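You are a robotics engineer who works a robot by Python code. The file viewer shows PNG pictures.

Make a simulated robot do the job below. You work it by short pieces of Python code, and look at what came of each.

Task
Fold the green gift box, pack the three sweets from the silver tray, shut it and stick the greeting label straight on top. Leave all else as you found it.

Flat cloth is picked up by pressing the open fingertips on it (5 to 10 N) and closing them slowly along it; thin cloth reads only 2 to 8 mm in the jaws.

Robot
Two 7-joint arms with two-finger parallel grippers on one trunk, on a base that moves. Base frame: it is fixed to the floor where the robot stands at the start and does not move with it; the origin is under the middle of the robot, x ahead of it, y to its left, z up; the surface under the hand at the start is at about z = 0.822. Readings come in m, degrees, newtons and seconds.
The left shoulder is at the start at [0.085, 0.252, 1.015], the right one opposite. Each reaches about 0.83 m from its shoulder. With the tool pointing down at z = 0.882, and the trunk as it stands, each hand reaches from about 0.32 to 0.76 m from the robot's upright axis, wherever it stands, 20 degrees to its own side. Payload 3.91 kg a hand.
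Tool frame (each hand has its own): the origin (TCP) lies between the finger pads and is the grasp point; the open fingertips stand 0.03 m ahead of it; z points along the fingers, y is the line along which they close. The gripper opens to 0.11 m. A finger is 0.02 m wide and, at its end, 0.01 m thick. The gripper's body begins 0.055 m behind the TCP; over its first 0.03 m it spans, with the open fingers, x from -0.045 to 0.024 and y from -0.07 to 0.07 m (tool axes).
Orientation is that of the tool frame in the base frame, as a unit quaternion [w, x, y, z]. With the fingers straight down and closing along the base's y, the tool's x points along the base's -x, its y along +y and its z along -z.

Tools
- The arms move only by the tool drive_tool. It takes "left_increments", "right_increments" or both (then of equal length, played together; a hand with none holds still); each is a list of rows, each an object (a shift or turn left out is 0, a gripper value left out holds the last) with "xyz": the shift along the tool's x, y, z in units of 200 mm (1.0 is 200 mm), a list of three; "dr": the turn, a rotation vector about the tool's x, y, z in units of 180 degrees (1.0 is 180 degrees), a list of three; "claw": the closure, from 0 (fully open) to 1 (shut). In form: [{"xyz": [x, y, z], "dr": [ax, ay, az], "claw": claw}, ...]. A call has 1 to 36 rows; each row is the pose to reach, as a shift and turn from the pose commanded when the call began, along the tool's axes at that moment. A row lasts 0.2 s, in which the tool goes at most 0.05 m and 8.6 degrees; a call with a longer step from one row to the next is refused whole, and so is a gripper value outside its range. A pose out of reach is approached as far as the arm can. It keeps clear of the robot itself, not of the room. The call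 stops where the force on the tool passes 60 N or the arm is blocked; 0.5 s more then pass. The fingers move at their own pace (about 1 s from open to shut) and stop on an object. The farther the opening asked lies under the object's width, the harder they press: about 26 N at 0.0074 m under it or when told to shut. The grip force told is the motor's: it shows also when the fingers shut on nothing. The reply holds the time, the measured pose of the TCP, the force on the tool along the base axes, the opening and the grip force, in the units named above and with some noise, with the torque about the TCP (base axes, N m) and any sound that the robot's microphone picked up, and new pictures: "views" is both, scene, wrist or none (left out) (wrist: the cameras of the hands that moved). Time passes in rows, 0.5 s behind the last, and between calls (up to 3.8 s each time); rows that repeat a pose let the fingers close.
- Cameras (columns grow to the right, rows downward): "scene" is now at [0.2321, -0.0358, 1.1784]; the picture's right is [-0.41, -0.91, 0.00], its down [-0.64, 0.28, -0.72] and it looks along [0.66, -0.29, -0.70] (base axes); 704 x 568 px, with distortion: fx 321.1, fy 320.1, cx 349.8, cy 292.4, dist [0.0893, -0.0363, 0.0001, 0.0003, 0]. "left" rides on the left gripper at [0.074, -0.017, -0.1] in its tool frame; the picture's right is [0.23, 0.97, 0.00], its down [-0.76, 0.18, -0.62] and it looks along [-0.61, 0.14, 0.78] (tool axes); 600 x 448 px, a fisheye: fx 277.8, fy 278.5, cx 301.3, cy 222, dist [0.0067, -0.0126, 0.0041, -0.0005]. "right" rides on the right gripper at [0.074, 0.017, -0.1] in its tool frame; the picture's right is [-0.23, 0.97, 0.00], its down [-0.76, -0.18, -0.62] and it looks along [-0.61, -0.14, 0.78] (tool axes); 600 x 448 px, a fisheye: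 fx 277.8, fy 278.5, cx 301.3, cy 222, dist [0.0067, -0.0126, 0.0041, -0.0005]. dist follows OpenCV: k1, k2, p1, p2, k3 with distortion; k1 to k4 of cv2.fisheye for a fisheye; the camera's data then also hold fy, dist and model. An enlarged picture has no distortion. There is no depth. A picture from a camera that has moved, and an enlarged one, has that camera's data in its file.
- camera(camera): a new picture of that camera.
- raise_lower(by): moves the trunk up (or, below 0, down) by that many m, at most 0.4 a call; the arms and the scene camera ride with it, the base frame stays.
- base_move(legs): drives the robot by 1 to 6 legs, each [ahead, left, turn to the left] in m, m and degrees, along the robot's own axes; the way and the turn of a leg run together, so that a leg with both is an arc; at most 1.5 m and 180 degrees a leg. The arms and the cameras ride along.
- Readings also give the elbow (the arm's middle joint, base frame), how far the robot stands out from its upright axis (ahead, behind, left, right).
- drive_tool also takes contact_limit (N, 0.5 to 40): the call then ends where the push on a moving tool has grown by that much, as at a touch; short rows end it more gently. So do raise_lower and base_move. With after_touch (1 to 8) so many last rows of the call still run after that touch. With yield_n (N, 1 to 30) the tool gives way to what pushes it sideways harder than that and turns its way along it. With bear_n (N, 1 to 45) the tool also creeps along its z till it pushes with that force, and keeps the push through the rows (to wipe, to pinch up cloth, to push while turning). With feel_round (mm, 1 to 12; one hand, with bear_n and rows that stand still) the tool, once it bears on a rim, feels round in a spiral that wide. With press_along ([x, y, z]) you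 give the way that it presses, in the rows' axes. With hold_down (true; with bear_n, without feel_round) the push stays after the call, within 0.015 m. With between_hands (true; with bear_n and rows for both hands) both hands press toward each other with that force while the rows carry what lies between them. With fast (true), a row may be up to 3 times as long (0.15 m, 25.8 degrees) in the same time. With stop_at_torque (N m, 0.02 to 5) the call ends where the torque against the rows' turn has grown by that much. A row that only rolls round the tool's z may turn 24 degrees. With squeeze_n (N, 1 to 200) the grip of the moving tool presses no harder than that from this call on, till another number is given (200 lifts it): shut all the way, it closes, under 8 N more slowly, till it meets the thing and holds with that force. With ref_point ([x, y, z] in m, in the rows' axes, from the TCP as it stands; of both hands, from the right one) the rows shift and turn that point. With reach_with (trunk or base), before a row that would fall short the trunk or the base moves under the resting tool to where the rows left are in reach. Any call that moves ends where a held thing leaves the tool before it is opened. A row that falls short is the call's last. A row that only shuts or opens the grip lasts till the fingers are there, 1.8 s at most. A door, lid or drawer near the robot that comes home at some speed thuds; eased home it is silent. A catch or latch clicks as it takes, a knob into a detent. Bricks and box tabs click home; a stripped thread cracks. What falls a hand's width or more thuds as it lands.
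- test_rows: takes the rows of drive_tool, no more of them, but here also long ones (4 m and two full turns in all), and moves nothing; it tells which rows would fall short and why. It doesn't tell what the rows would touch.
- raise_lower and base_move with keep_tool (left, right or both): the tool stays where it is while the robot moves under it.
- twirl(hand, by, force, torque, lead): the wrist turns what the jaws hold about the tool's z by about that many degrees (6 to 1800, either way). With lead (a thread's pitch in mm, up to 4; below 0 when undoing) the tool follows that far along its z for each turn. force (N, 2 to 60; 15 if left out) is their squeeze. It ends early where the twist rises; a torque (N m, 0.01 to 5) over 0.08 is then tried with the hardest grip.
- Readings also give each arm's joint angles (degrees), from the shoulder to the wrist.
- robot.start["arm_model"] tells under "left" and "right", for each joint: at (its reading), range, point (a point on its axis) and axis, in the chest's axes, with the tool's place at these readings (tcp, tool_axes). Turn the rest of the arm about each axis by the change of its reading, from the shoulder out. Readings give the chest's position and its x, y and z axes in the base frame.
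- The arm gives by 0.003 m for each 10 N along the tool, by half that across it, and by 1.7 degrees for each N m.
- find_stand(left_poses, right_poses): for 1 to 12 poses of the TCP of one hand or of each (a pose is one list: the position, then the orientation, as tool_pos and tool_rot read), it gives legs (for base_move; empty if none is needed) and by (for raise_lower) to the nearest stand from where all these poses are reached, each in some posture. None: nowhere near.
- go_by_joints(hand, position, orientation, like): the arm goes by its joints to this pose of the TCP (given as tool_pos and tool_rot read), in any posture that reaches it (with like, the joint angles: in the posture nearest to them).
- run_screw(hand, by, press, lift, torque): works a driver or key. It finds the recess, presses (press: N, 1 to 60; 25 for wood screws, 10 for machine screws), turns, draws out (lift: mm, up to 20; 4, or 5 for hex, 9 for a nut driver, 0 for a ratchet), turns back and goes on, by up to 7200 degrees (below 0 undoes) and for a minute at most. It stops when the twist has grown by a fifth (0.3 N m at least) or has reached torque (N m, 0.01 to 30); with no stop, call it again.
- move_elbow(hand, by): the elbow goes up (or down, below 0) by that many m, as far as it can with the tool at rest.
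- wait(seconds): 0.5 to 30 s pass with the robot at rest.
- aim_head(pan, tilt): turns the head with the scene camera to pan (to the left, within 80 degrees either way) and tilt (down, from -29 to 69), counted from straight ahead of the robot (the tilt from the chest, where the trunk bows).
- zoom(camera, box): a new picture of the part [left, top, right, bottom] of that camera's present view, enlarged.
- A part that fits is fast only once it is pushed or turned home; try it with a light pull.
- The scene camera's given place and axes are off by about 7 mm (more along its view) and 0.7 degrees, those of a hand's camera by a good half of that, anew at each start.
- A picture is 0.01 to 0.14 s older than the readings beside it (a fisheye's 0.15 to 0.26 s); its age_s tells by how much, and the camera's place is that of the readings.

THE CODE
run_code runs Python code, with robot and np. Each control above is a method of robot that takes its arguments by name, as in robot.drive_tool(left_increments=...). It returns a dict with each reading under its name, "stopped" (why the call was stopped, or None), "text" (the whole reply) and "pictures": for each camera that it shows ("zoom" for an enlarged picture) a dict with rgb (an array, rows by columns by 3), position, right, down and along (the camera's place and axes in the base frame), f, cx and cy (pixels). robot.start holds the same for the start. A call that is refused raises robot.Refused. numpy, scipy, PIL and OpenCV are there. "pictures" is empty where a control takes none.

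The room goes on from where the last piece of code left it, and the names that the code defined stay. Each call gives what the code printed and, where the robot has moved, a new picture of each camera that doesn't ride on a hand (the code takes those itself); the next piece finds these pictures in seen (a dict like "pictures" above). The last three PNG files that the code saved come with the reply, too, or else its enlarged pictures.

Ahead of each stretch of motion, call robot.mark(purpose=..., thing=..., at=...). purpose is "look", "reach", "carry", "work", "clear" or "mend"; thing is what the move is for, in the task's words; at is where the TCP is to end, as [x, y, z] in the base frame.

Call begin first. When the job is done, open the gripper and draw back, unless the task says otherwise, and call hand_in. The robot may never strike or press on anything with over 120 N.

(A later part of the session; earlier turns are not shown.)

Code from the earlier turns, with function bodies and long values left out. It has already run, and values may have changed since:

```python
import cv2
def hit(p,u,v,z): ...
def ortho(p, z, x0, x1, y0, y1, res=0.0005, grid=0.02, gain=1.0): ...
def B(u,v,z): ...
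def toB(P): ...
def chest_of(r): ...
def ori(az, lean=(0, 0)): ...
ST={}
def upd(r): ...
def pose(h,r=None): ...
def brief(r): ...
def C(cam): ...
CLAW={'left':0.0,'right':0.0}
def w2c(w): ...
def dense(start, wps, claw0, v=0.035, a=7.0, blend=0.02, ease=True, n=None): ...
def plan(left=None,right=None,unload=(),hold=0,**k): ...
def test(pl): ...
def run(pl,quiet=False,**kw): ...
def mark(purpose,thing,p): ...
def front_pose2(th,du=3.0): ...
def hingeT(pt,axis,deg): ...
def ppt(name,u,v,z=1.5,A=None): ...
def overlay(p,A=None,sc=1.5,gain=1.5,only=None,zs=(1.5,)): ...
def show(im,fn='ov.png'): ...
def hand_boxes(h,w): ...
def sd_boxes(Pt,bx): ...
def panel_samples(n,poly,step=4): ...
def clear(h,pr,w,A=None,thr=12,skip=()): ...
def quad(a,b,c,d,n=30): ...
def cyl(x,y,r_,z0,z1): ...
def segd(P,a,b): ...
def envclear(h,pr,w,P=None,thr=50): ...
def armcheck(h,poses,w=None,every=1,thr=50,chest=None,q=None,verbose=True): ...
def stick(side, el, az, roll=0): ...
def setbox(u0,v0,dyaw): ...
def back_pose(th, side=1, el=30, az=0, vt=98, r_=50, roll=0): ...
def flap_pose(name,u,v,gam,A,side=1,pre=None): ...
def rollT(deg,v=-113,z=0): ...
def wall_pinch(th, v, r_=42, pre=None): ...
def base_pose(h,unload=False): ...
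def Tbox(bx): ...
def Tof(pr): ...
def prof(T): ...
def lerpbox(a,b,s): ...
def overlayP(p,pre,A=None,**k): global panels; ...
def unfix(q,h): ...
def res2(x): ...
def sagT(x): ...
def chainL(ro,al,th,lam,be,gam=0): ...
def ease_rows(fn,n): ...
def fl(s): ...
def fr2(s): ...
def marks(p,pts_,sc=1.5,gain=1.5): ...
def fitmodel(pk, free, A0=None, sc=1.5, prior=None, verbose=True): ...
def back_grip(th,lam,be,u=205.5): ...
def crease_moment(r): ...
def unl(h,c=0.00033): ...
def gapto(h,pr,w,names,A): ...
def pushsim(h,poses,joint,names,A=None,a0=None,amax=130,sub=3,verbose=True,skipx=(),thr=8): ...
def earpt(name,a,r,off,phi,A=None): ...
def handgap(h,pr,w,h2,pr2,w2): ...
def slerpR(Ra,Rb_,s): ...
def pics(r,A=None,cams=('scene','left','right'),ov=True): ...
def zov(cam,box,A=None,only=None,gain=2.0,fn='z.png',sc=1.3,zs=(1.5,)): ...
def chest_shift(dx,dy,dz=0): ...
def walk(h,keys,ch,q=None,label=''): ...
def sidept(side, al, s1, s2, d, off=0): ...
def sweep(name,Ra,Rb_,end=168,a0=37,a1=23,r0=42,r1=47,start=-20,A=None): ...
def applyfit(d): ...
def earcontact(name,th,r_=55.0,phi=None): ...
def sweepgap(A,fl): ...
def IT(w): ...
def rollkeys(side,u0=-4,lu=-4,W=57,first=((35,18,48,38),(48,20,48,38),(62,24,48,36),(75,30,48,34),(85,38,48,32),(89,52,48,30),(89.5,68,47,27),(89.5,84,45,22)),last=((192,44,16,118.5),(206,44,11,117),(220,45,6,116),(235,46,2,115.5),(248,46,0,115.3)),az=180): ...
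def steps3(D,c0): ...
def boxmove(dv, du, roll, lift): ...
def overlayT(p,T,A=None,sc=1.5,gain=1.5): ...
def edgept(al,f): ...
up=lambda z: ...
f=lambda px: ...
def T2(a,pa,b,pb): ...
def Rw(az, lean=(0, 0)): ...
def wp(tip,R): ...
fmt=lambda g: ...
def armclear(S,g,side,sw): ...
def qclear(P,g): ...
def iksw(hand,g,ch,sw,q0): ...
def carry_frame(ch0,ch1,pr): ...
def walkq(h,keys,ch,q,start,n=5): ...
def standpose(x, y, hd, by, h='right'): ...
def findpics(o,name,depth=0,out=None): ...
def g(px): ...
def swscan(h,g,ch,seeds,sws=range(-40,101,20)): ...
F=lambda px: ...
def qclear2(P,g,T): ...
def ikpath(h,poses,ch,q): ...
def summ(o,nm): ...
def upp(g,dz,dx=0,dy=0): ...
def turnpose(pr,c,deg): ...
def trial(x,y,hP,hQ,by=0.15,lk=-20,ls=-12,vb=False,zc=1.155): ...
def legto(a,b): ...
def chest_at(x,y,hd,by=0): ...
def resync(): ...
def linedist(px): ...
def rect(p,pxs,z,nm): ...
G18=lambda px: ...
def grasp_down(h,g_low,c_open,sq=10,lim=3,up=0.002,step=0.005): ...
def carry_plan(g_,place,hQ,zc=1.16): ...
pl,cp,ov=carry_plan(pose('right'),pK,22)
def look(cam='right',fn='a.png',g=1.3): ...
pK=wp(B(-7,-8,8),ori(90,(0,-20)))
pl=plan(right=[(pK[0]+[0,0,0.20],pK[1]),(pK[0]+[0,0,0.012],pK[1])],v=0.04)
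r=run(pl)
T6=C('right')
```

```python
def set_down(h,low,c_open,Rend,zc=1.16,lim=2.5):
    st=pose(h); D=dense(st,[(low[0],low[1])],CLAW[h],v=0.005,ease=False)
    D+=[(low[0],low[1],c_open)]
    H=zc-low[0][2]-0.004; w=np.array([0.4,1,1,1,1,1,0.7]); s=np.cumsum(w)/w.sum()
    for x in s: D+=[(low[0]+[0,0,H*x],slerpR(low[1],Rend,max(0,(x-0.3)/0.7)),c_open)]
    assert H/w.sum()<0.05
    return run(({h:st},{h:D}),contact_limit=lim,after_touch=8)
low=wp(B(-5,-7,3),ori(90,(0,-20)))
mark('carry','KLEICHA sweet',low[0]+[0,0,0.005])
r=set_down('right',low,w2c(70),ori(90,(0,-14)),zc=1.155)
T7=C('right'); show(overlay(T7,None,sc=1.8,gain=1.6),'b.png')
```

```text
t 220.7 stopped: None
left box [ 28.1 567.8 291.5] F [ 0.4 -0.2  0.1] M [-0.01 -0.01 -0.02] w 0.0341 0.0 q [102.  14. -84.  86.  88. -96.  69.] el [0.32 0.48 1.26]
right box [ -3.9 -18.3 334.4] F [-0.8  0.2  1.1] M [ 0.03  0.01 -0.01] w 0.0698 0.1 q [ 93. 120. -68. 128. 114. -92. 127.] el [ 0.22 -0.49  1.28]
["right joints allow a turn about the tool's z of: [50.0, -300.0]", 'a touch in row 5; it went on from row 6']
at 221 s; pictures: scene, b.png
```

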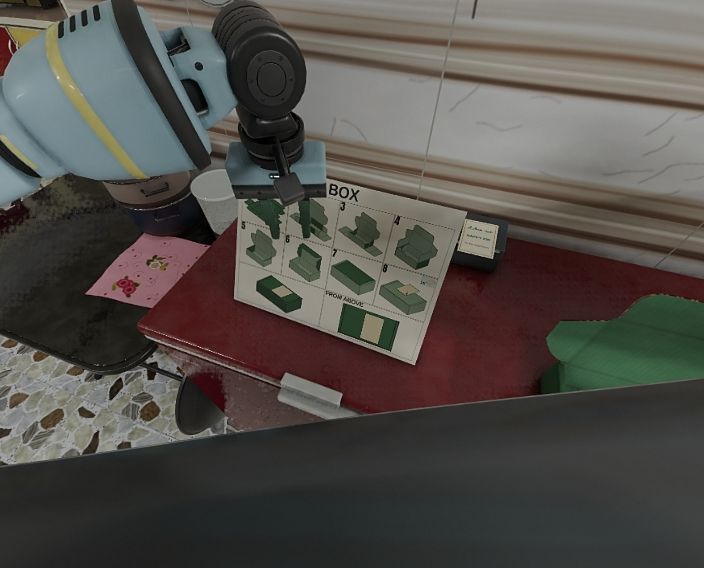

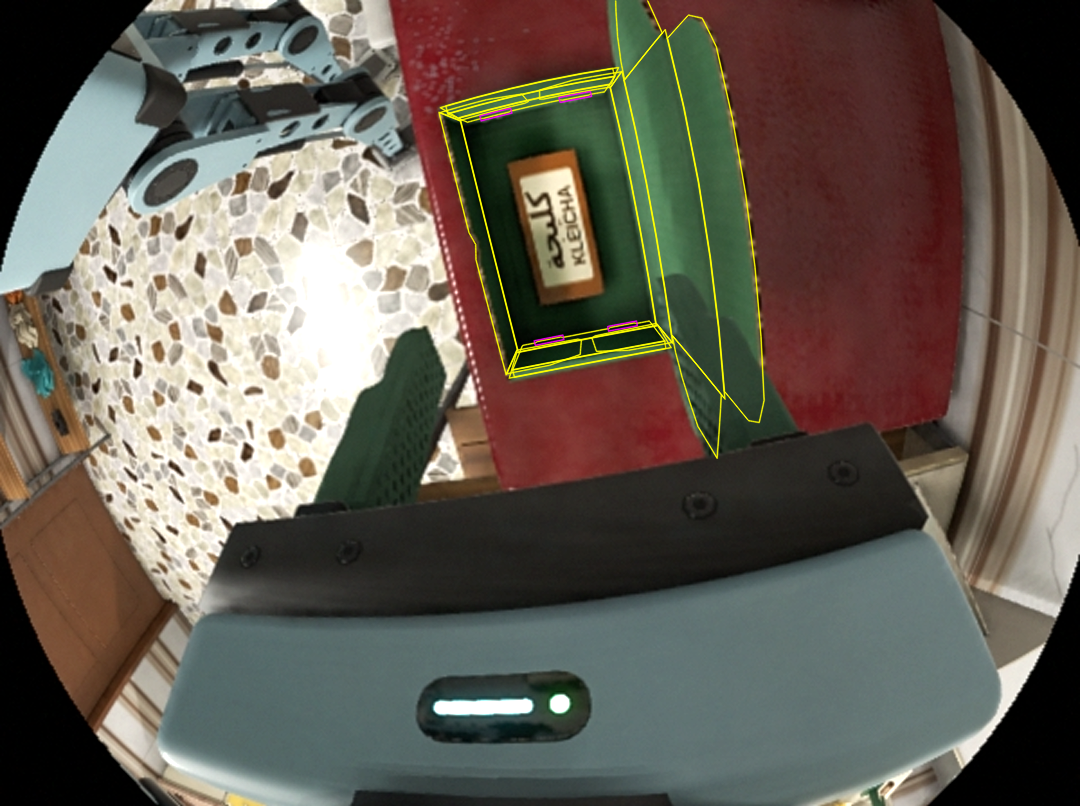

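```python
RS=Rw(89.6,(-1.5,-13)); Sc=np.array([0.9058,0.106,0]); gS=wp(Sc+[0,0,0.829],RS)
mark('reach','SESAME sweet',gS[0])
b=ST['r']['robot x, y, heading']
r=upd(robot.base_move(legs=[[0,0,63-b[2]]])); brief(r); print(r['robot x, y, heading'],pose('right')[0])
cur=pose('right'); g1=wp(Sc+[0,0,0.853],RS)
wps=[(np.array([0.76,0.04,1.155]),slerpR(cur[1],RS,0.6),w2c(59)),(np.array([0.86,0.08,1.06]),RS),(g1[0]+[0,0,0.05],RS),(g1[0],RS,None,0.03)]
pl=plan(right=wps,v=0.042,a=8)
test(pl); q=armcheck('right',pl[1]['right']+[gS+(w2c(59),)],every=2,thr=70)
```

```text
t 223.1 stopped: None
left box [-222.   785.   291.2] F [ 1.3 -0.6 -0.5] M [0.01 0.02 0.  ] w 0.0341 0.1 q [102.  14. -84.  86.  88. -96.  69.] el [0.01 0.51 1.27]
right box [135.1 318.4 334.1] F [-0.7 -0.8  0. ] M [ 0.03 -0.02  0.02] w 0.0698 0.1 q [ 93. 120. -68. 128. 114. -92. 127.] el [ 0.56 -0.3   1.28]
[0.1264, 0.068, 63.5] [0.6467 0.0209 1.1561]
13 rows: every row is in reach
0 [ 93. 119. -68. 125. 112. -92. 128.] err 0.000 0.0 el [ 0.57 -0.29  1.28] {'card:f+': 40}
2 [ 90. 112. -68. 111. 107. -90. 136.] err 0.000 0.0 el [ 0.59 -0.26  1.28] {'card:f-': 43}
4 [ 87. 105. -72. 100. 102. -84. 140.] err 0.000 0.0 el [ 0.62 -0.23  1.27] {}
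6 [ 83.  97. -77.  88.  99. -75. 143.] err 0.000 0.0 el [ 0.65 -0.19  1.26] {'wall:wjoint': 69}
8 [ 78.  90. -83.  76. 102. -65. 137.] err 0.000 0.0 el [ 0.66 -0.16  1.24] {'wall:wjoint': 41}
10 [ 72.  82. -87.  64. 107. -57. 130.] err 0.000 0.0 el [ 0.67 -0.12  1.22] {'wall:wjoint': 22}
12 [ 69.  79. -88.  60. 110. -53. 127.] err 0.000 0.0 el [ 0.68 -0.11  1.2 ] {'card:fore': 67, 'disp:cable': 48, 'wall:wjoint': 22}
13 [ 66.  76. -88.  56. 113. -51. 124.] err 0.000 0.0 el [ 0.68 -0.1   1.19] {'card:fore': 56, 'disp:cable': 30, 'wall:wjoint': 22}
at 223 s; pictures: scene
```

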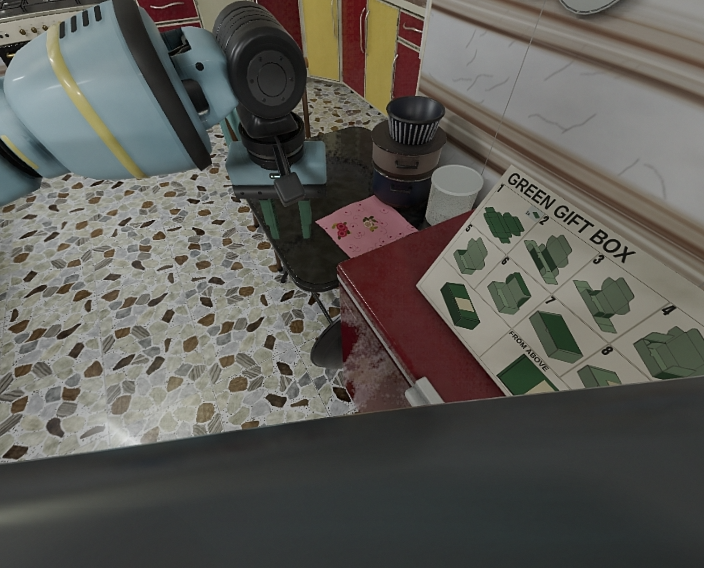

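```python
r=run(pl); print(pose('right')[0],r['right_elbow'])
T8=look()
def footprint(p,g_,w,z,x0,x1,y0,y1,fn='b.png',res=0.0003):
    im=ortho(p,z,x0,x1,y0,y1,res=res,gain=1.3)
    for sy in (-1,1):
        c=np.array([[x,sy*y,30] for x,y in ((-9,w/2),(9,w/2),(9,w/2+10),(-9,w/2+10))])/1000; Q=g_[0]+c@g_[1].T
        cv2.polylines(im,[np.array([[(y1-q[1])/res,(x1-q[0])/res] for q in Q]).astype(np.int32)],True,(0,255,255),1)
    show(im,fn)
footprint(T8,gS,59,0.837,0.80,0.99,0.02,0.28)
```

```text
t 226.2 stopped: None
left box [-222.1  785.5  290.9] F [-0.8  0.3 -1.1] M [ 0.01 -0.02 -0.01] w 0.0341 0.1 q [102.  14. -84.  86.  87. -96.  68.] el [0.01 0.51 1.27]
right box [389.2 412.6  59. ] F [ 0.7  0.1 -0.4] M [ 0.04 -0.01 -0.01] w 0.0591 0.1 q [ 69.  78. -88.  59. 111. -53. 126.] el [ 0.68 -0.1   1.2 ]
["right joints allow a turn about the tool's z of: [40.0, -300.0]"]
[0.9054 0.1015 0.881 ] [0.6802, -0.1037, 1.2024]
at 226 s; pictures: scene, a.png, b.png
```

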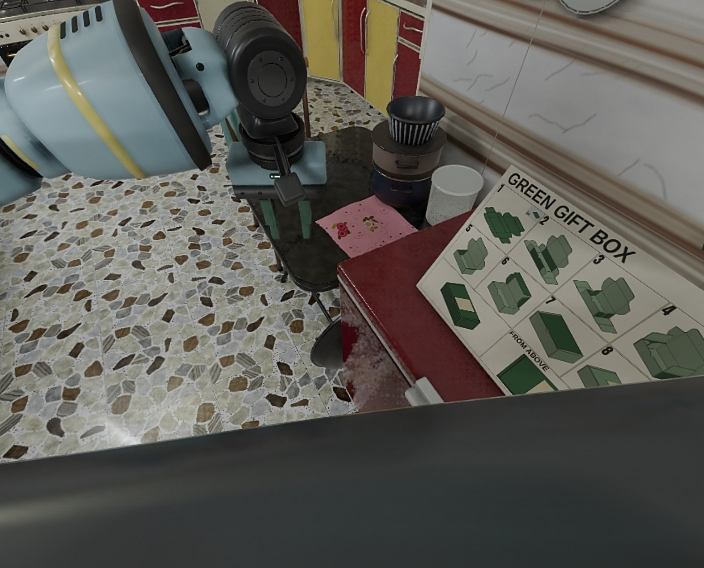

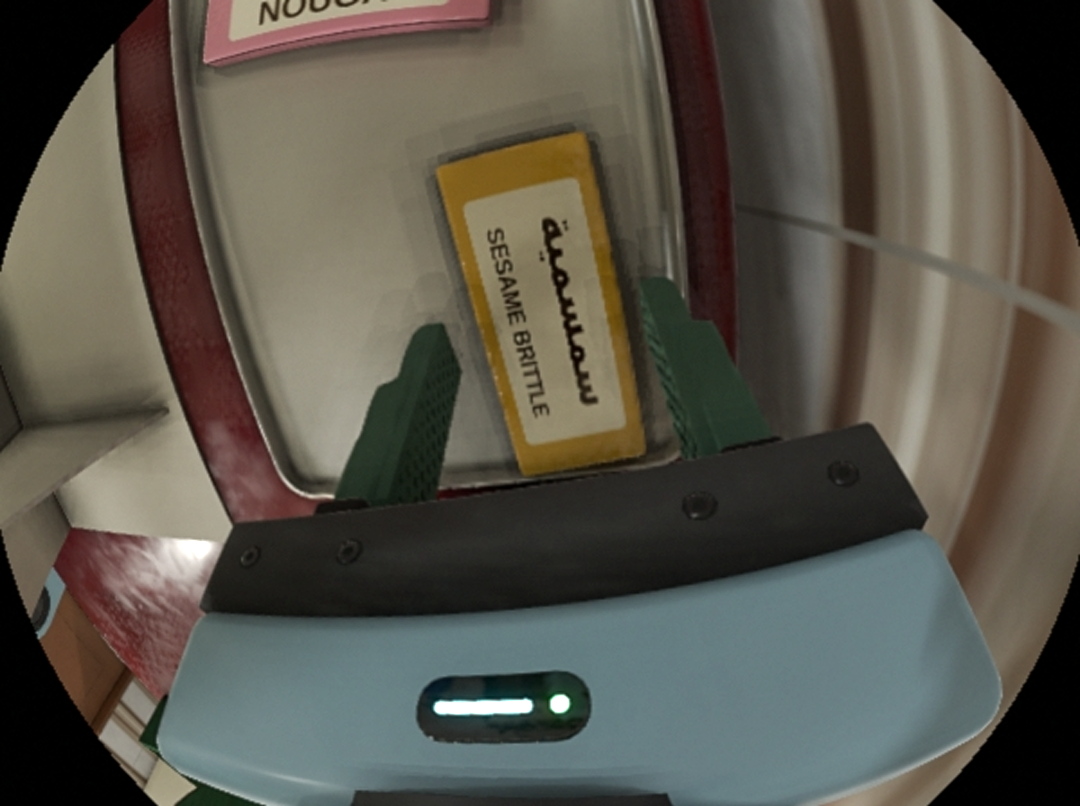

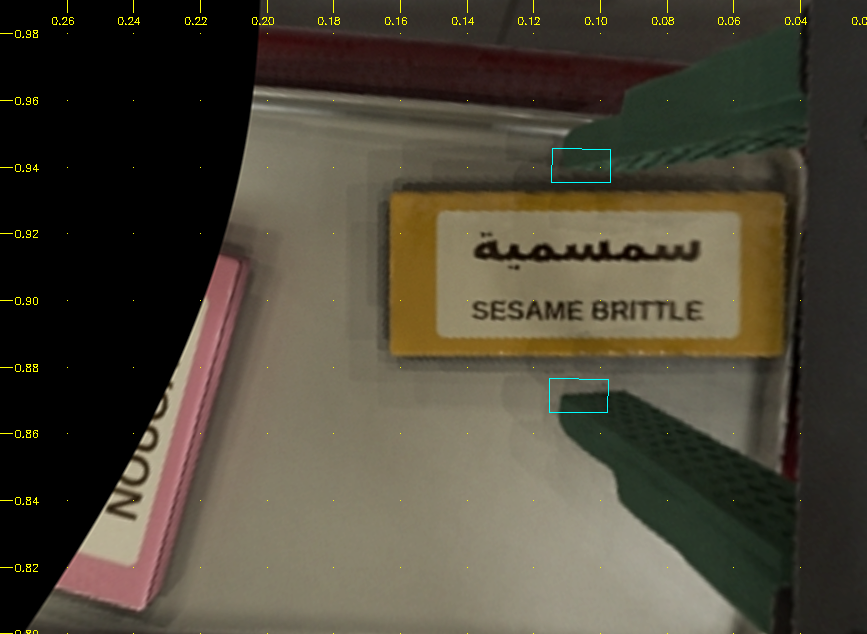

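```python
gb=wp([0.9068,0.105,0.823],RS)
r=grasp_down('right',gb,w2c(59),up=0.0015)
p_,R_=pose('right'); print(p_,'tip',p_+R_[:,2]*0.03)
T9=look()
```

```text
t 229.1 stopped: None
left box [-222.1  785.5  290.9] F [-0.2 -0.2  0.5] M [-0.01 -0.01  0.  ] w 0.0341 0.1 q [102.  14. -84.  86.  87. -96.  69.] el [0.01 0.51 1.27]
right box [389.4 406.7  36.3] F [-1.  -0.5  1.3] M [-0.05 -0.01 -0.02] w 0.0496 9.9 q [ 66.  77. -88.  57. 114. -51. 124.] el [ 0.68 -0.09  1.19]
["right joints allow a turn about the tool's z of: [50.0, -290.0]", 'a touch in row 7; it went on from row 8']
[0.9053 0.0956 0.8583] tip [0.9061 0.1024 0.8291]
at 229 s; pictures: scene, a.png
```

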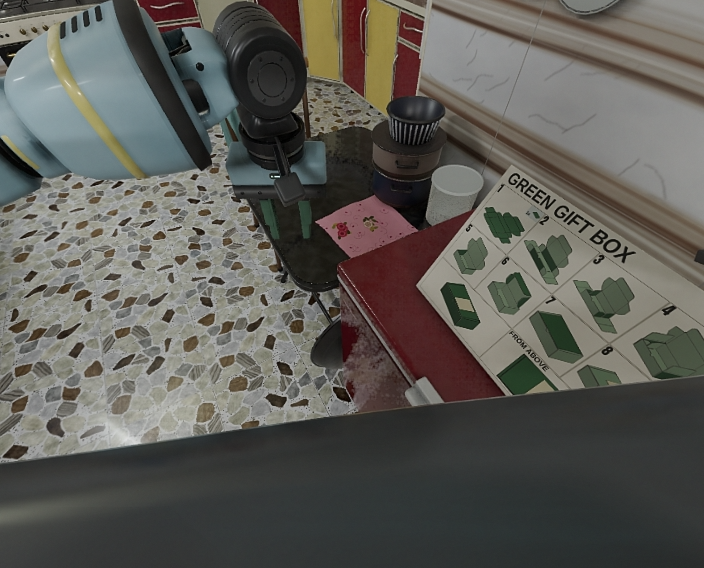

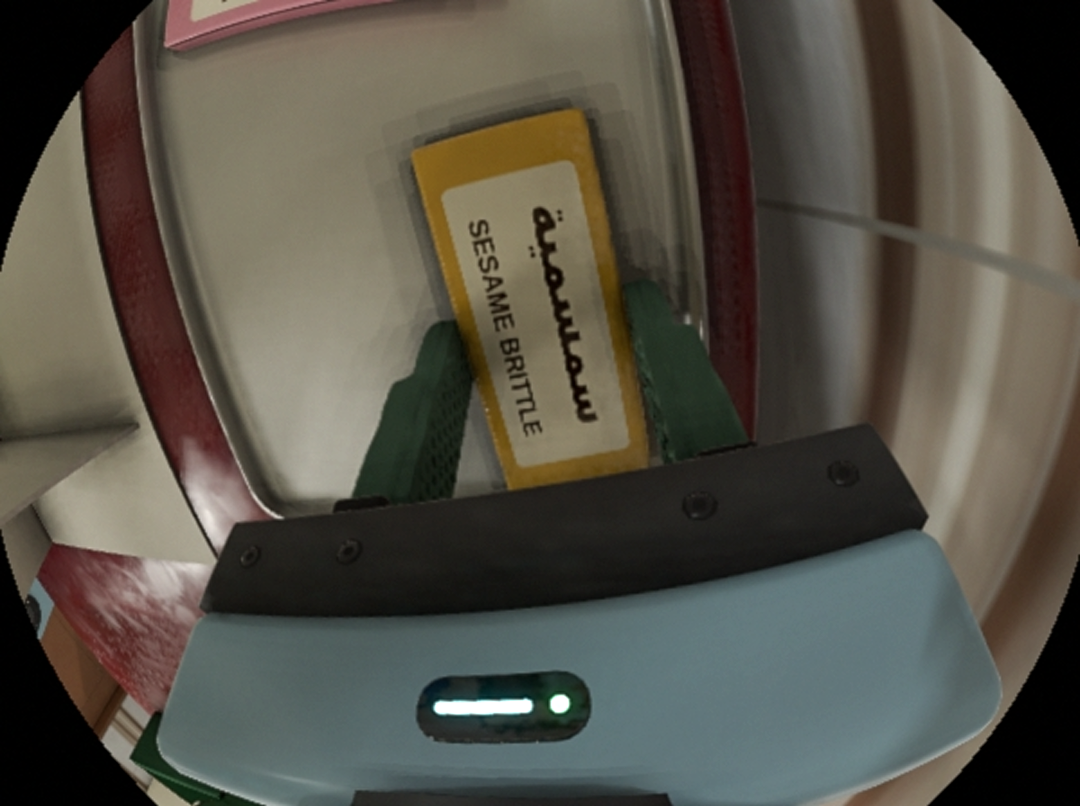

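```python
QKb=np.array([toB(hit(T7,*G18(px),0.822+0.018)) for px in [(507,161),(577,149),(605,292),(541,305)]]); print(QKb.round(1),QKb.mean(0).round(1))
kc=QKb.mean(0)
pS=wp(B(kc[0]-1,kc[1]-1,22),ori(90,(0,-13)))
pl,cp,ov=carry_plan(pose('right'),pS,22)
q=armcheck('right',pl[1]['right'],w=50,every=3,thr=60)
mark('carry','SESAME sweet',pS[0])
r=run(pl)
if r['stopped'] is None and 0.047<r['right_grip_width']<0.052:
    b=r['robot x, y, heading']
    r=upd(robot.base_move(legs=[[0,0,22-b[2]]])); brief(r); print(r['robot x, y, heading'],pose('right')[0])
T10=C('right'); show(overlay(T10,None,sc=1.8,gain=1.4),'b.png')
```

```text
[[-33.4  61.5  18. ]
 [ 26.3  58.7  18. ]
 [ 24.8 -69.   18. ]
 [-33.3 -69.3  18. ]] [-3.9 -4.5 18. ]
0 [ 67.  78. -88.  58. 112. -52. 125.] err 0.000 0.0 el [ 0.68 -0.1   1.2 ] {'disp:cable': 36, 'wall:wjoint': 21}
3 [ 75.  87. -83.  70. 105. -64. 129.] err 0.000 0.0 el [ 0.67 -0.14  1.23] {'wall:wjoint': 24}
6 [ 85.  92. -73.  75. 100. -84. 127.] err 0.000 0.0 el [ 0.66 -0.17  1.26] {'wall:wjoint': 28}
9 [ 88. 103. -69.  96. 103. -92. 129.] err 0.000 0.0 el [ 0.63 -0.22  1.27] {}
12 [ 92. 114. -67. 120. 111. -93. 130.] err 0.000 0.0 el [ 0.59 -0.27  1.28] {'card:f-': 44}
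14 [ 93. 118. -67. 129. 113. -93. 129.] err 0.000 0.0 el [ 0.57 -0.29  1.28] {'card:f+': 43}
t 232.6 stopped: None
left box [-222.1  785.4  291. ] F [-0.3  0.1 -0.5] M [0.   0.   0.01] w 0.0341 0.1 q [101.  14. -84.  86.  87. -96.  68.] el [0.   0.51 1.27]
right box [130.8 329.1 336.6] F [ 0.1  0.6 -0.2] M [ 0.01 -0.05  0.02] w 0.0495 10.0 q [ 94. 117. -68. 129. 113. -93. 130.] el [ 0.57 -0.28  1.27]
["right joints allow a turn about the tool's z of: [40.0, -310.0]"]
t 234.8 stopped: None
left box [ 30.1 565.2 290.9] F [ 0.3  0.7 -0.2] M [ 0.01  0.01 -0.02] w 0.0341 0.0 q [101.  14. -84.  86.  87. -96.  68.] el [0.33 0.48 1.27]
right box [ -3.8 -10.6 336.8] F [ 0.  -0.4 -0.7] M [-0.02 -0.02  0.01] w 0.0495 9.0 q [ 94. 117. -68. 129. 113. -93. 130.] el [ 0.23 -0.49  1.28]
[0.1242, 0.068, 22.3] [ 0.4905 -0.3002  1.1588]
at 235 s; pictures: scene, b.png
```

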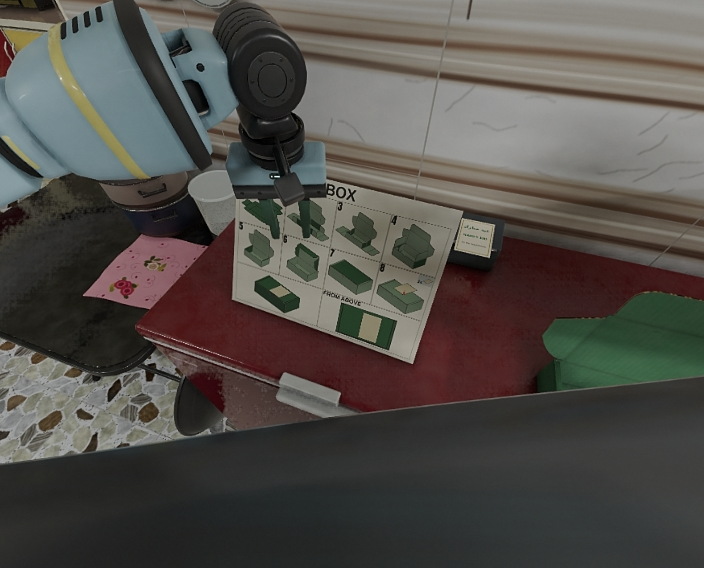

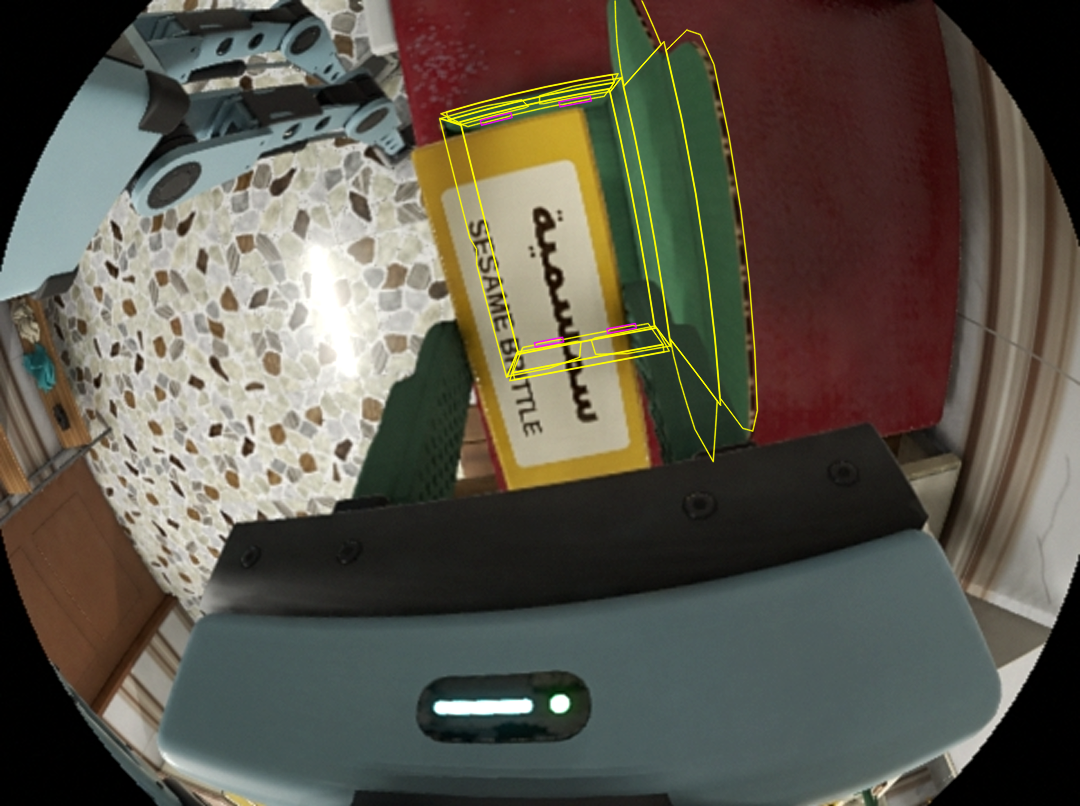

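```python
pS=wp(B(-5,-6,22),ori(90,(0,-13)))
pl=plan(right=[(pS[0]+[0,0,0.20],pS[1]),(pS[0]+[0,0,0.014],pS[1])],v=0.04)
r=run(pl)
T11=look(fn='a.png',g=1.5)
if r['stopped'] is None and abs(r['right_contact_force'][2])<3:
    low=wp(B(-5,-6,14),pS[1])
    r=set_down('right',low,w2c(62),ori(95,(0,-13)),zc=1.155)
T12=C('right'); show(overlay(T12,None,sc=1.8,gain=1.6),'b.png')
```

```text
t 236.8 stopped: None
left box [ 29.4 564.9 290.9] F [ 0.6 -0.6  0.5] M [ 0.01  0.   -0.01] w 0.0341 0.0 q [101.  14. -84.  86.  87. -96.  68.] el [0.32 0.48 1.27]
right box [ -3.3 -13.4  65.6] F [-0.6 -0.5 -0.5] M [ 0.01 -0.03  0.02] w 0.0495 9.6 q [  82.  106. -113.  121.   84.  -45.  127.] el [ 0.29 -0.49  1.26]
["right joints allow a turn about the tool's z of: [40.0, -300.0]"]
t 240.6 stopped: None
left box [ 29.6 565.  290.6] F [ 0.1 -1.   0.4] M [-0.03  0.03  0.  ] w 0.0341 0.1 q [101.  14. -84.  85.  87. -96.  68.] el [0.32 0.48 1.27]
right box [ -6.1 -12.2 337.8] F [-0.5  0.5 -1. ] M [-0.01  0.02 -0.01] w 0.0624 0.0 q [ 92. 118. -67. 129. 113. -92. 125.] el [ 0.22 -0.5   1.28]
["right joints allow a turn about the tool's z of: [50.0, -300.0]", 'a touch in row 5; it went on from row 6']
at 241 s; pictures: scene, a.png, b.png
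```

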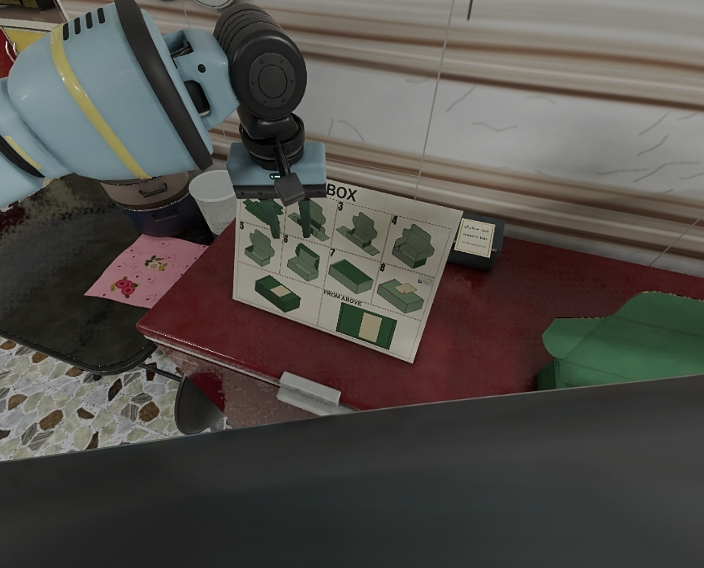

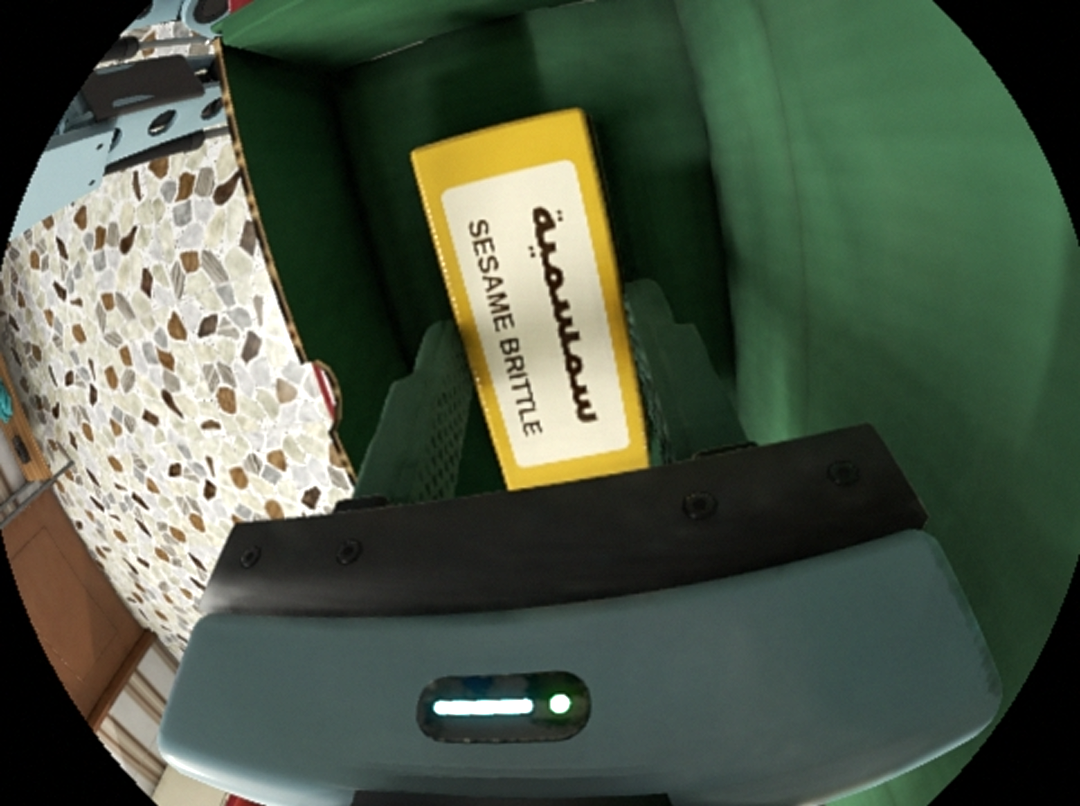

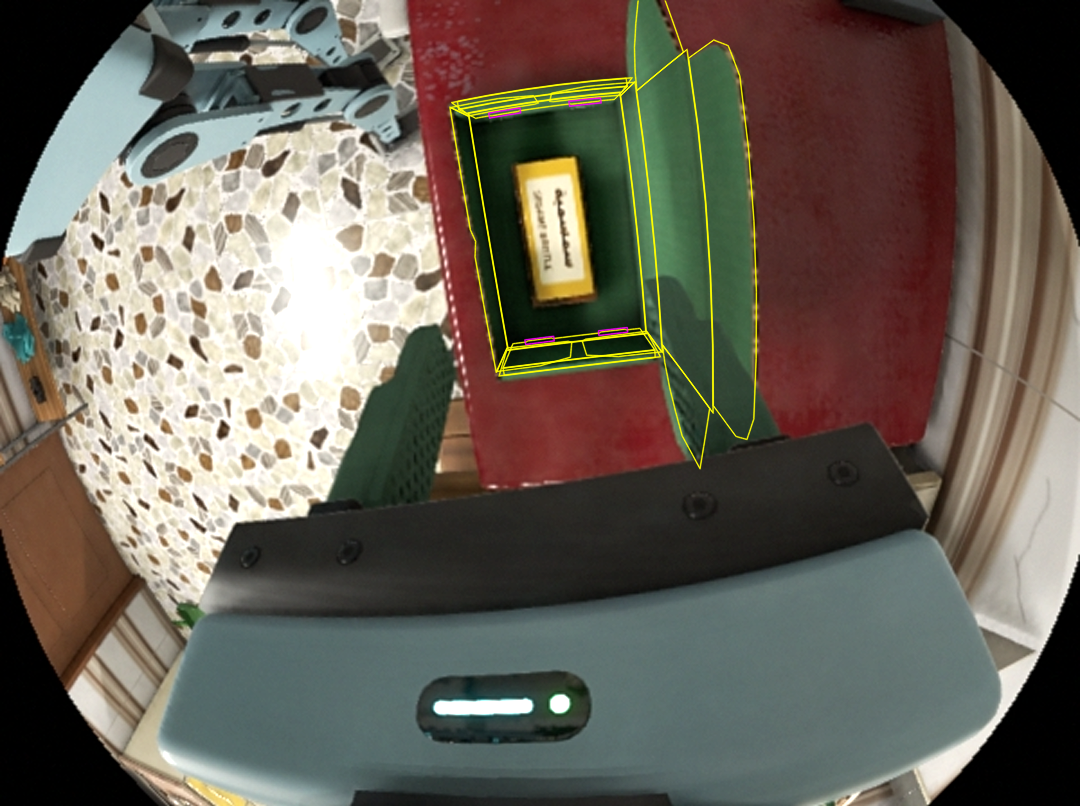

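```python
CH0=chest_of(ST['r']); BP0=np.array(ST['r']['robot x, y, heading']); q00=np.array(ST['r']['right_joint angles'])
Nc=np.array([0.8655,0.2420,0]); dN=np.array([np.cos(np.radians(-15.3)),np.sin(np.radians(-15.3)),0])
def RN(ll,ls):  # ll: lean along the bar (toward the wall), ls: sideways (to the right)
    v=ll*dN[:2]+ls*np.array([dN[1],-dN[0]]); return Rw(164.7,tuple(v))
for (x,y,hd) in [(0.124,0.068,76),(0.124,0.068,84),(0.124,0.068,90),(0.124,0.03,88)]:
    ch=chest_at(x,y,hd); sp=standpose(x,y,hd,0)
    for ll,ls,off in [(4,3,0.01),(9,3,0.005),(12,3,0.0),(6,6,0.015)]:
        g_=wp(Nc+dN*off+[0,0,0.829],RN(ll,ls))
        way=[(np.array([0.74,0.21,1.16]),slerpR(sp[1],g_[1],0.6)),(g_[0]+[-0.02,0,0.24],g_[1]),upp(g_,0.06),g_]
        o=ikpath('right',dense(sp,way,0,v=0.04,a=10,ease=False),ch,q00)
        print((x,y,hd),(ll,ls,off),o[-1][0].round(0),o[-1][2][3].round(3),envclear('right',g_,60,o[-1][2],70),'%.3f'%max(t[1] for t in o))
```

```text
(0.124, 0.068, 76) (4, 3, 0.01) [ 63.  76. -84.  55. 106. -60.  65.] [0.698 0.027 1.191] {'card:fore': 30, 'wall:wjoint': 51} 0.000
(0.124, 0.068, 76) (9, 3, 0.005) [ 62.  74. -83.  50. 112. -64.  59.] [0.696 0.036 1.185] {'card:elbow': 24, 'wall:wjoint': 37} 0.000
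(0.124, 0.068, 76) (12, 3, 0.0) [ 62.  73. -83.  47. 116. -66.  56.] [0.695 0.041 1.181] {'card:elbow': 20, 'wall:wjoint': 31} 0.000
(0.124, 0.068, 76) (6, 6, 0.015) [ 63.  76. -86.  54. 112. -58.  60.] [0.698 0.023 1.193] {'card:fore': 33, 'wall:wjoint': 41} 0.000
(0.124, 0.068, 84) (4, 3, 0.01) [  71.   88. -105.   62.  119.  -51.   62.] [0.708 0.048 1.227] {'card:fore': 51, 'wall:wjoint': 51} 0.000
(0.124, 0.068, 84) (9, 3, 0.005) [  70.   86. -105.   57.  128.  -55.   55.] [0.707 0.056 1.222] {'card:fore': 51, 'wall:wjoint': 37} 0.000
(0.124, 0.068, 84) (12, 3, 0.0) [  69.   85. -106.   55.  132.  -57.   51.] [0.707 0.061 1.218] {'card:fore': 50, 'wall:wjoint': 31} 0.000
(0.124, 0.068, 84) (6, 6, 0.015) [  73.   88. -109.   60.  126.  -49.   56.] [0.708 0.046 1.228] {'card:fore': 54, 'wall:wjoint': 41} 0.000
(0.124, 0.068, 90) (4, 3, 0.01) [  88.   96. -126.   65.  122.  -48.   60.] [0.709 0.06  1.239] {'card:fore': 55, 'wall:wjoint': 51} 0.000
(0.124, 0.068, 90) (9, 3, 0.005) [  88.   94. -129.   61.  133.  -52.   52.] [0.709 0.071 1.236] {'card:fore': 57, 'wall:wjoint': 37} 0.000
(0.124, 0.068, 90) (12, 3, 0.0) [  88.   93. -131.   58.  139.  -54.   48.] [0.709 0.078 1.234] {'card:fore': 57, 'wall:wjoint': 31} 0.000
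(0.124, 0.068, 90) (6, 6, 0.015) [  95.   97. -133.   63.  127.  -48.   54.] [0.708 0.054 1.235] {'card:fore': 57, 'wall:wjoint': 41} 0.000
(0.124, 0.03, 88) (4, 3, 0.01) [  71.   88. -107.   60.  122.  -51.   62.] [0.708 0.048 1.228] {'card:fore': 51, 'wall:wjoint': 51} 0.000
(0.124, 0.03, 88) (9, 3, 0.005) [  70.   86. -108.   55.  132.  -55.   55.] [0.707 0.057 1.222] {'card:fore': 51, 'wall:wjoint': 37} 0.000
(0.124, 0.03, 88) (12, 3, 0.0) [  70.   85. -109.   52.  137.  -57.   51.] [0.706 0.062 1.218] {'card:fore': 49, 'wall:wjoint': 31} 0.000
(0.124, 0.03, 88) (6, 6, 0.015) [  74.   88. -112.   58.  130.  -49.   56.] [0.708 0.046 1.228] {'card:fore': 54, 'wall:wjoint': 41} 0.000
at 241 s; pictures: none, as the robot has not moved
```

```python
RNg=RN(8,2); gN=wp(Nc+dN*0.004+[0,0,0.829],RNg)
mark('reach','NOUGAT sweet',gN[0])
b=ST['r']['robot x, y, heading']
r=upd(robot.base_move(legs=[[0,0,85-b[2]]])); brief(r); print(r['robot x, y, heading'],pose('right')[0])
cur=pose('right')
wps=[(np.array([0.75,0.225,1.16]),slerpR(cur[1],RNg,0.7)),(gN[0]+[-0.02,0,0.23],RNg),(gN[0]+[0,0,0.085],RNg),(gN[0]+[0,0,0.03],RNg,None,0.03)]
pl=plan(right=wps,v=0.042,a=8)
test(pl); q=armcheck('right',pl[1]['right']+[gN+(w2c(62),)],every=2,thr=70)
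```

```text
t 243.9 stopped: None
left box [-406.4  815.   291.8] F [-0.4 -0.5  0.3] M [ 0.03 -0.02  0.02] w 0.0341 0.1 q [101.  14. -84.  86.  87. -96.  68.] el [-0.15  0.43  1.27]
right box [ 94.2 524.  335.8] F [ 0.1 -0.2 -0.2] M [-0.04 -0.01 -0.01] w 0.0624 0.0 q [ 92. 118. -67. 129. 114. -92. 125.] el [ 0.67 -0.1   1.28]
[0.1195, 0.068, 85.8] [0.6167 0.2284 1.1578]
13 rows: every row is in reach
0 [ 92. 118. -68. 126. 113. -93. 120.] err 0.000 0.0 el [ 0.67 -0.09  1.28] {'card:f+': 67}
2 [ 91. 116. -69. 111. 108. -98. 103.] err 0.000 0.0 el [ 0.68 -0.08  1.28] {'card:f-': 42}
4 [ 89. 112. -73.  95. 103. -95.  88.] err 0.000 0.0 el [ 0.69 -0.06  1.28] {'card:f-': 67}
6 [ 87. 106. -81.  81. 102. -88.  76.] err 0.000 0.0 el [ 0.7  -0.03  1.27] {'wall:wjoint': 63}
8 [ 84. 103. -92.  75. 106. -75.  70.] err 0.000 0.0 el [ 0.7  -0.01  1.26] {'wall:wjoint': 49}
10 [  80.   96. -103.   68.  115.  -63.   64.] err 0.000 0.0 el [0.71 0.02 1.25] {'wall:wjoint': 42}
12 [  77.   93. -108.   64.  120.  -58.   60.] err 0.000 0.0 el [0.71 0.04 1.24] {'card:fore': 68, 'wall:wjoint': 41}
13 [  74.   89. -111.   60.  127.  -54.   56.] err 0.000 0.0 el [0.71 0.06 1.23] {'card:fore': 54, 'wall:wjoint': 41}
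at 244 s; pictures: scene
```

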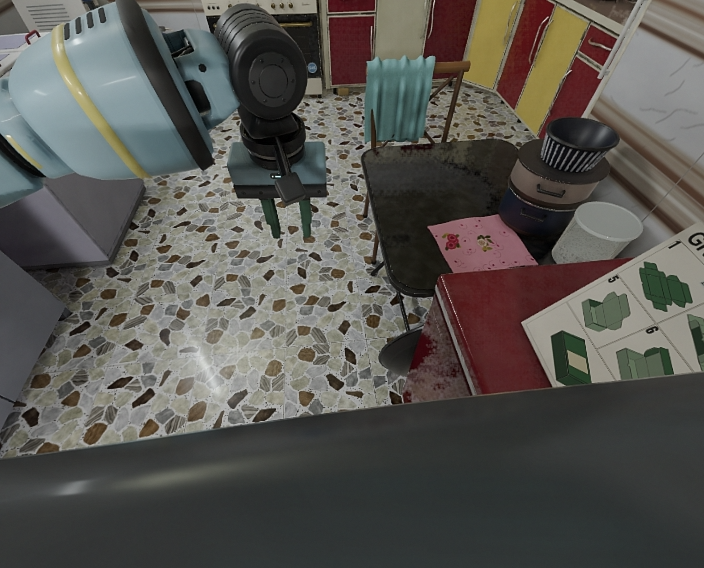

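```python
r=run(pl); print(pose('right')[0],r['right_elbow'])
T13=look()
footprint(T13,gN,62,0.839,0.77,0.97,0.15,0.33)
print(armcheck('right',[gN+(w2c(62),)],thr=70))
```

```text
t 246.9 stopped: None
left box [-406.7  815.1  291.8] F [0.9 0.  0.9] M [-0.03 -0.01  0.  ] w 0.0341 0.1 q [100.  14. -84.  85.  87. -96.  68.] el [-0.15  0.43  1.27]
right box [349.7 548.   69.3] F [ 0.4  0.6 -0.6] M [ 0.01  0.03 -0.05] w 0.0624 0.0 q [  77.   92. -108.   63.  120.  -58.   60.] el [0.71 0.05 1.24]
["right joints allow a turn about the tool's z of: [110.0, -230.0]"]
[0.8731 0.2388 0.8913] [0.7066, 0.0459, 1.2404]
0 [  73.   89. -111.   59.  127.  -53.   56.] err 0.000 0.0 el [0.71 0.06 1.23] {'card:fore': 53, 'wall:wjoint': 41}
[  73.014    88.5496 -110.8379   59.4077  127.4813  -53.446    56.0063]
at 247 s; pictures: scene, a.png, b.png
```

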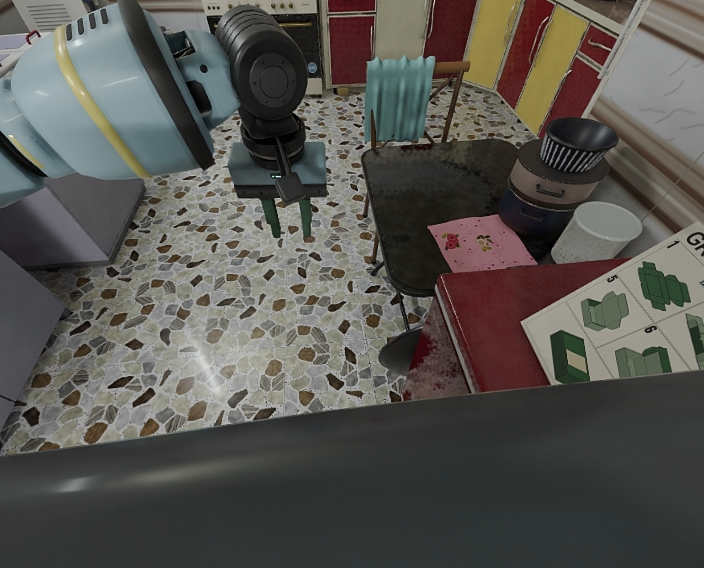

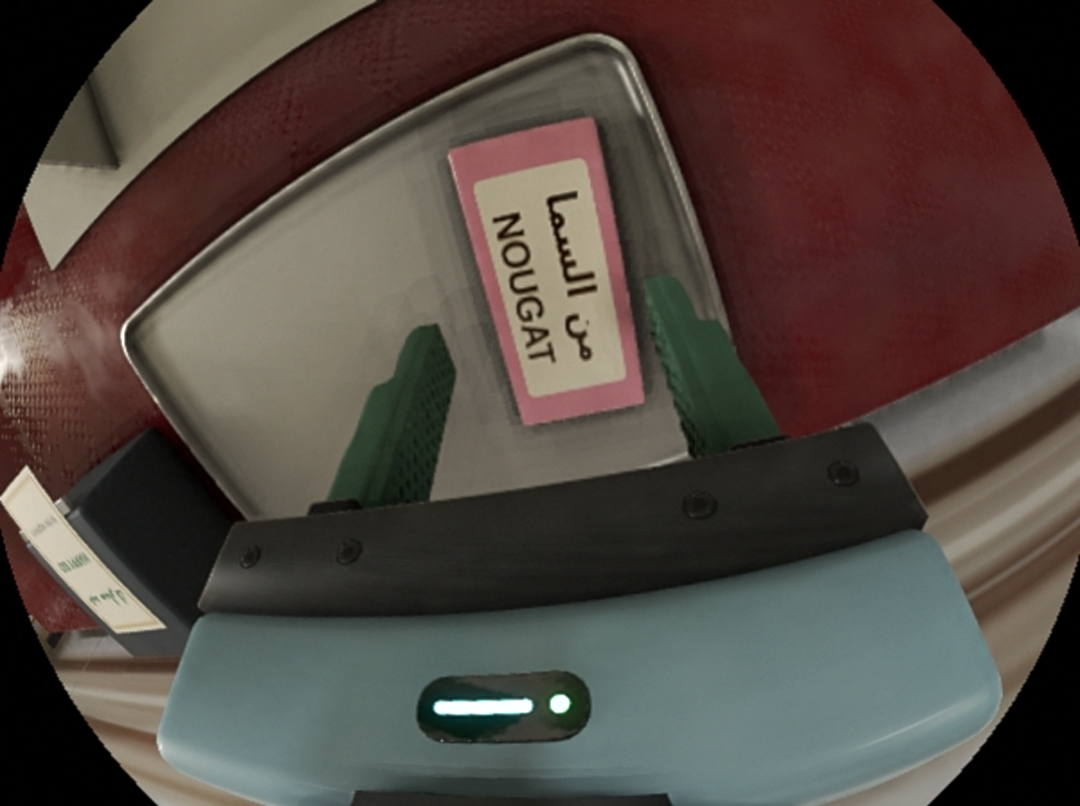

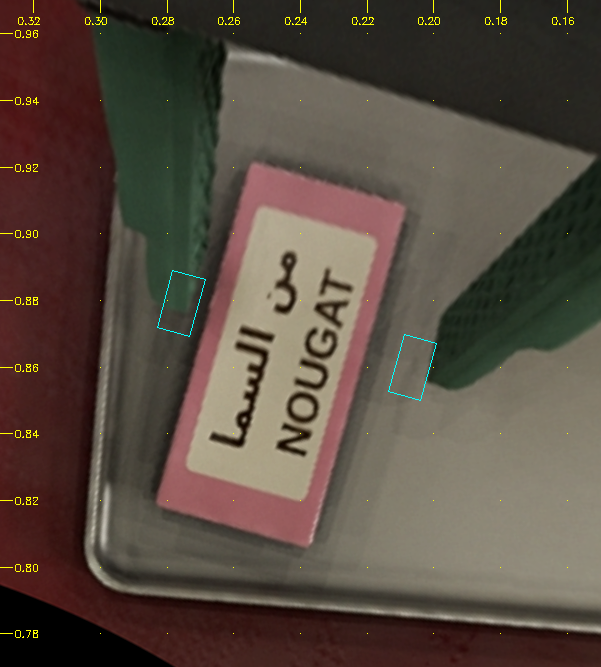

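```python
gb=wp([0.8655,0.2448,0.823],RNg)
r=grasp_down('right',gb,w2c(62),up=0.0015)
p_,R_=pose('right'); print(p_,'tip',p_+R_[:,2]*0.03)
T14=look()
```

```text
t 250.3 stopped: None
left box [-406.7  815.   291.7] F [0.1 0.4 0.2] M [ 0.02  0.01 -0.03] w 0.0341 0.0 q [100.  14. -84.  85.  87. -96.  68.] el [-0.15  0.43  1.27]
right box [345.2 552.5  35.7] F [-0.3  1.  -0.1] M [-0.01 -0.    0.02] w 0.0498 8.1 q [  73.   88. -110.   60.  126.  -53.   57.] el [0.71 0.06 1.23]
["right joints allow a turn about the tool's z of: [110.0, -230.0]", 'a touch in row 9; it went on from row 10']
[0.8689 0.2436 0.8577] tip [0.8651 0.2457 0.828 ]
at 250 s; pictures: scene, a.png
```

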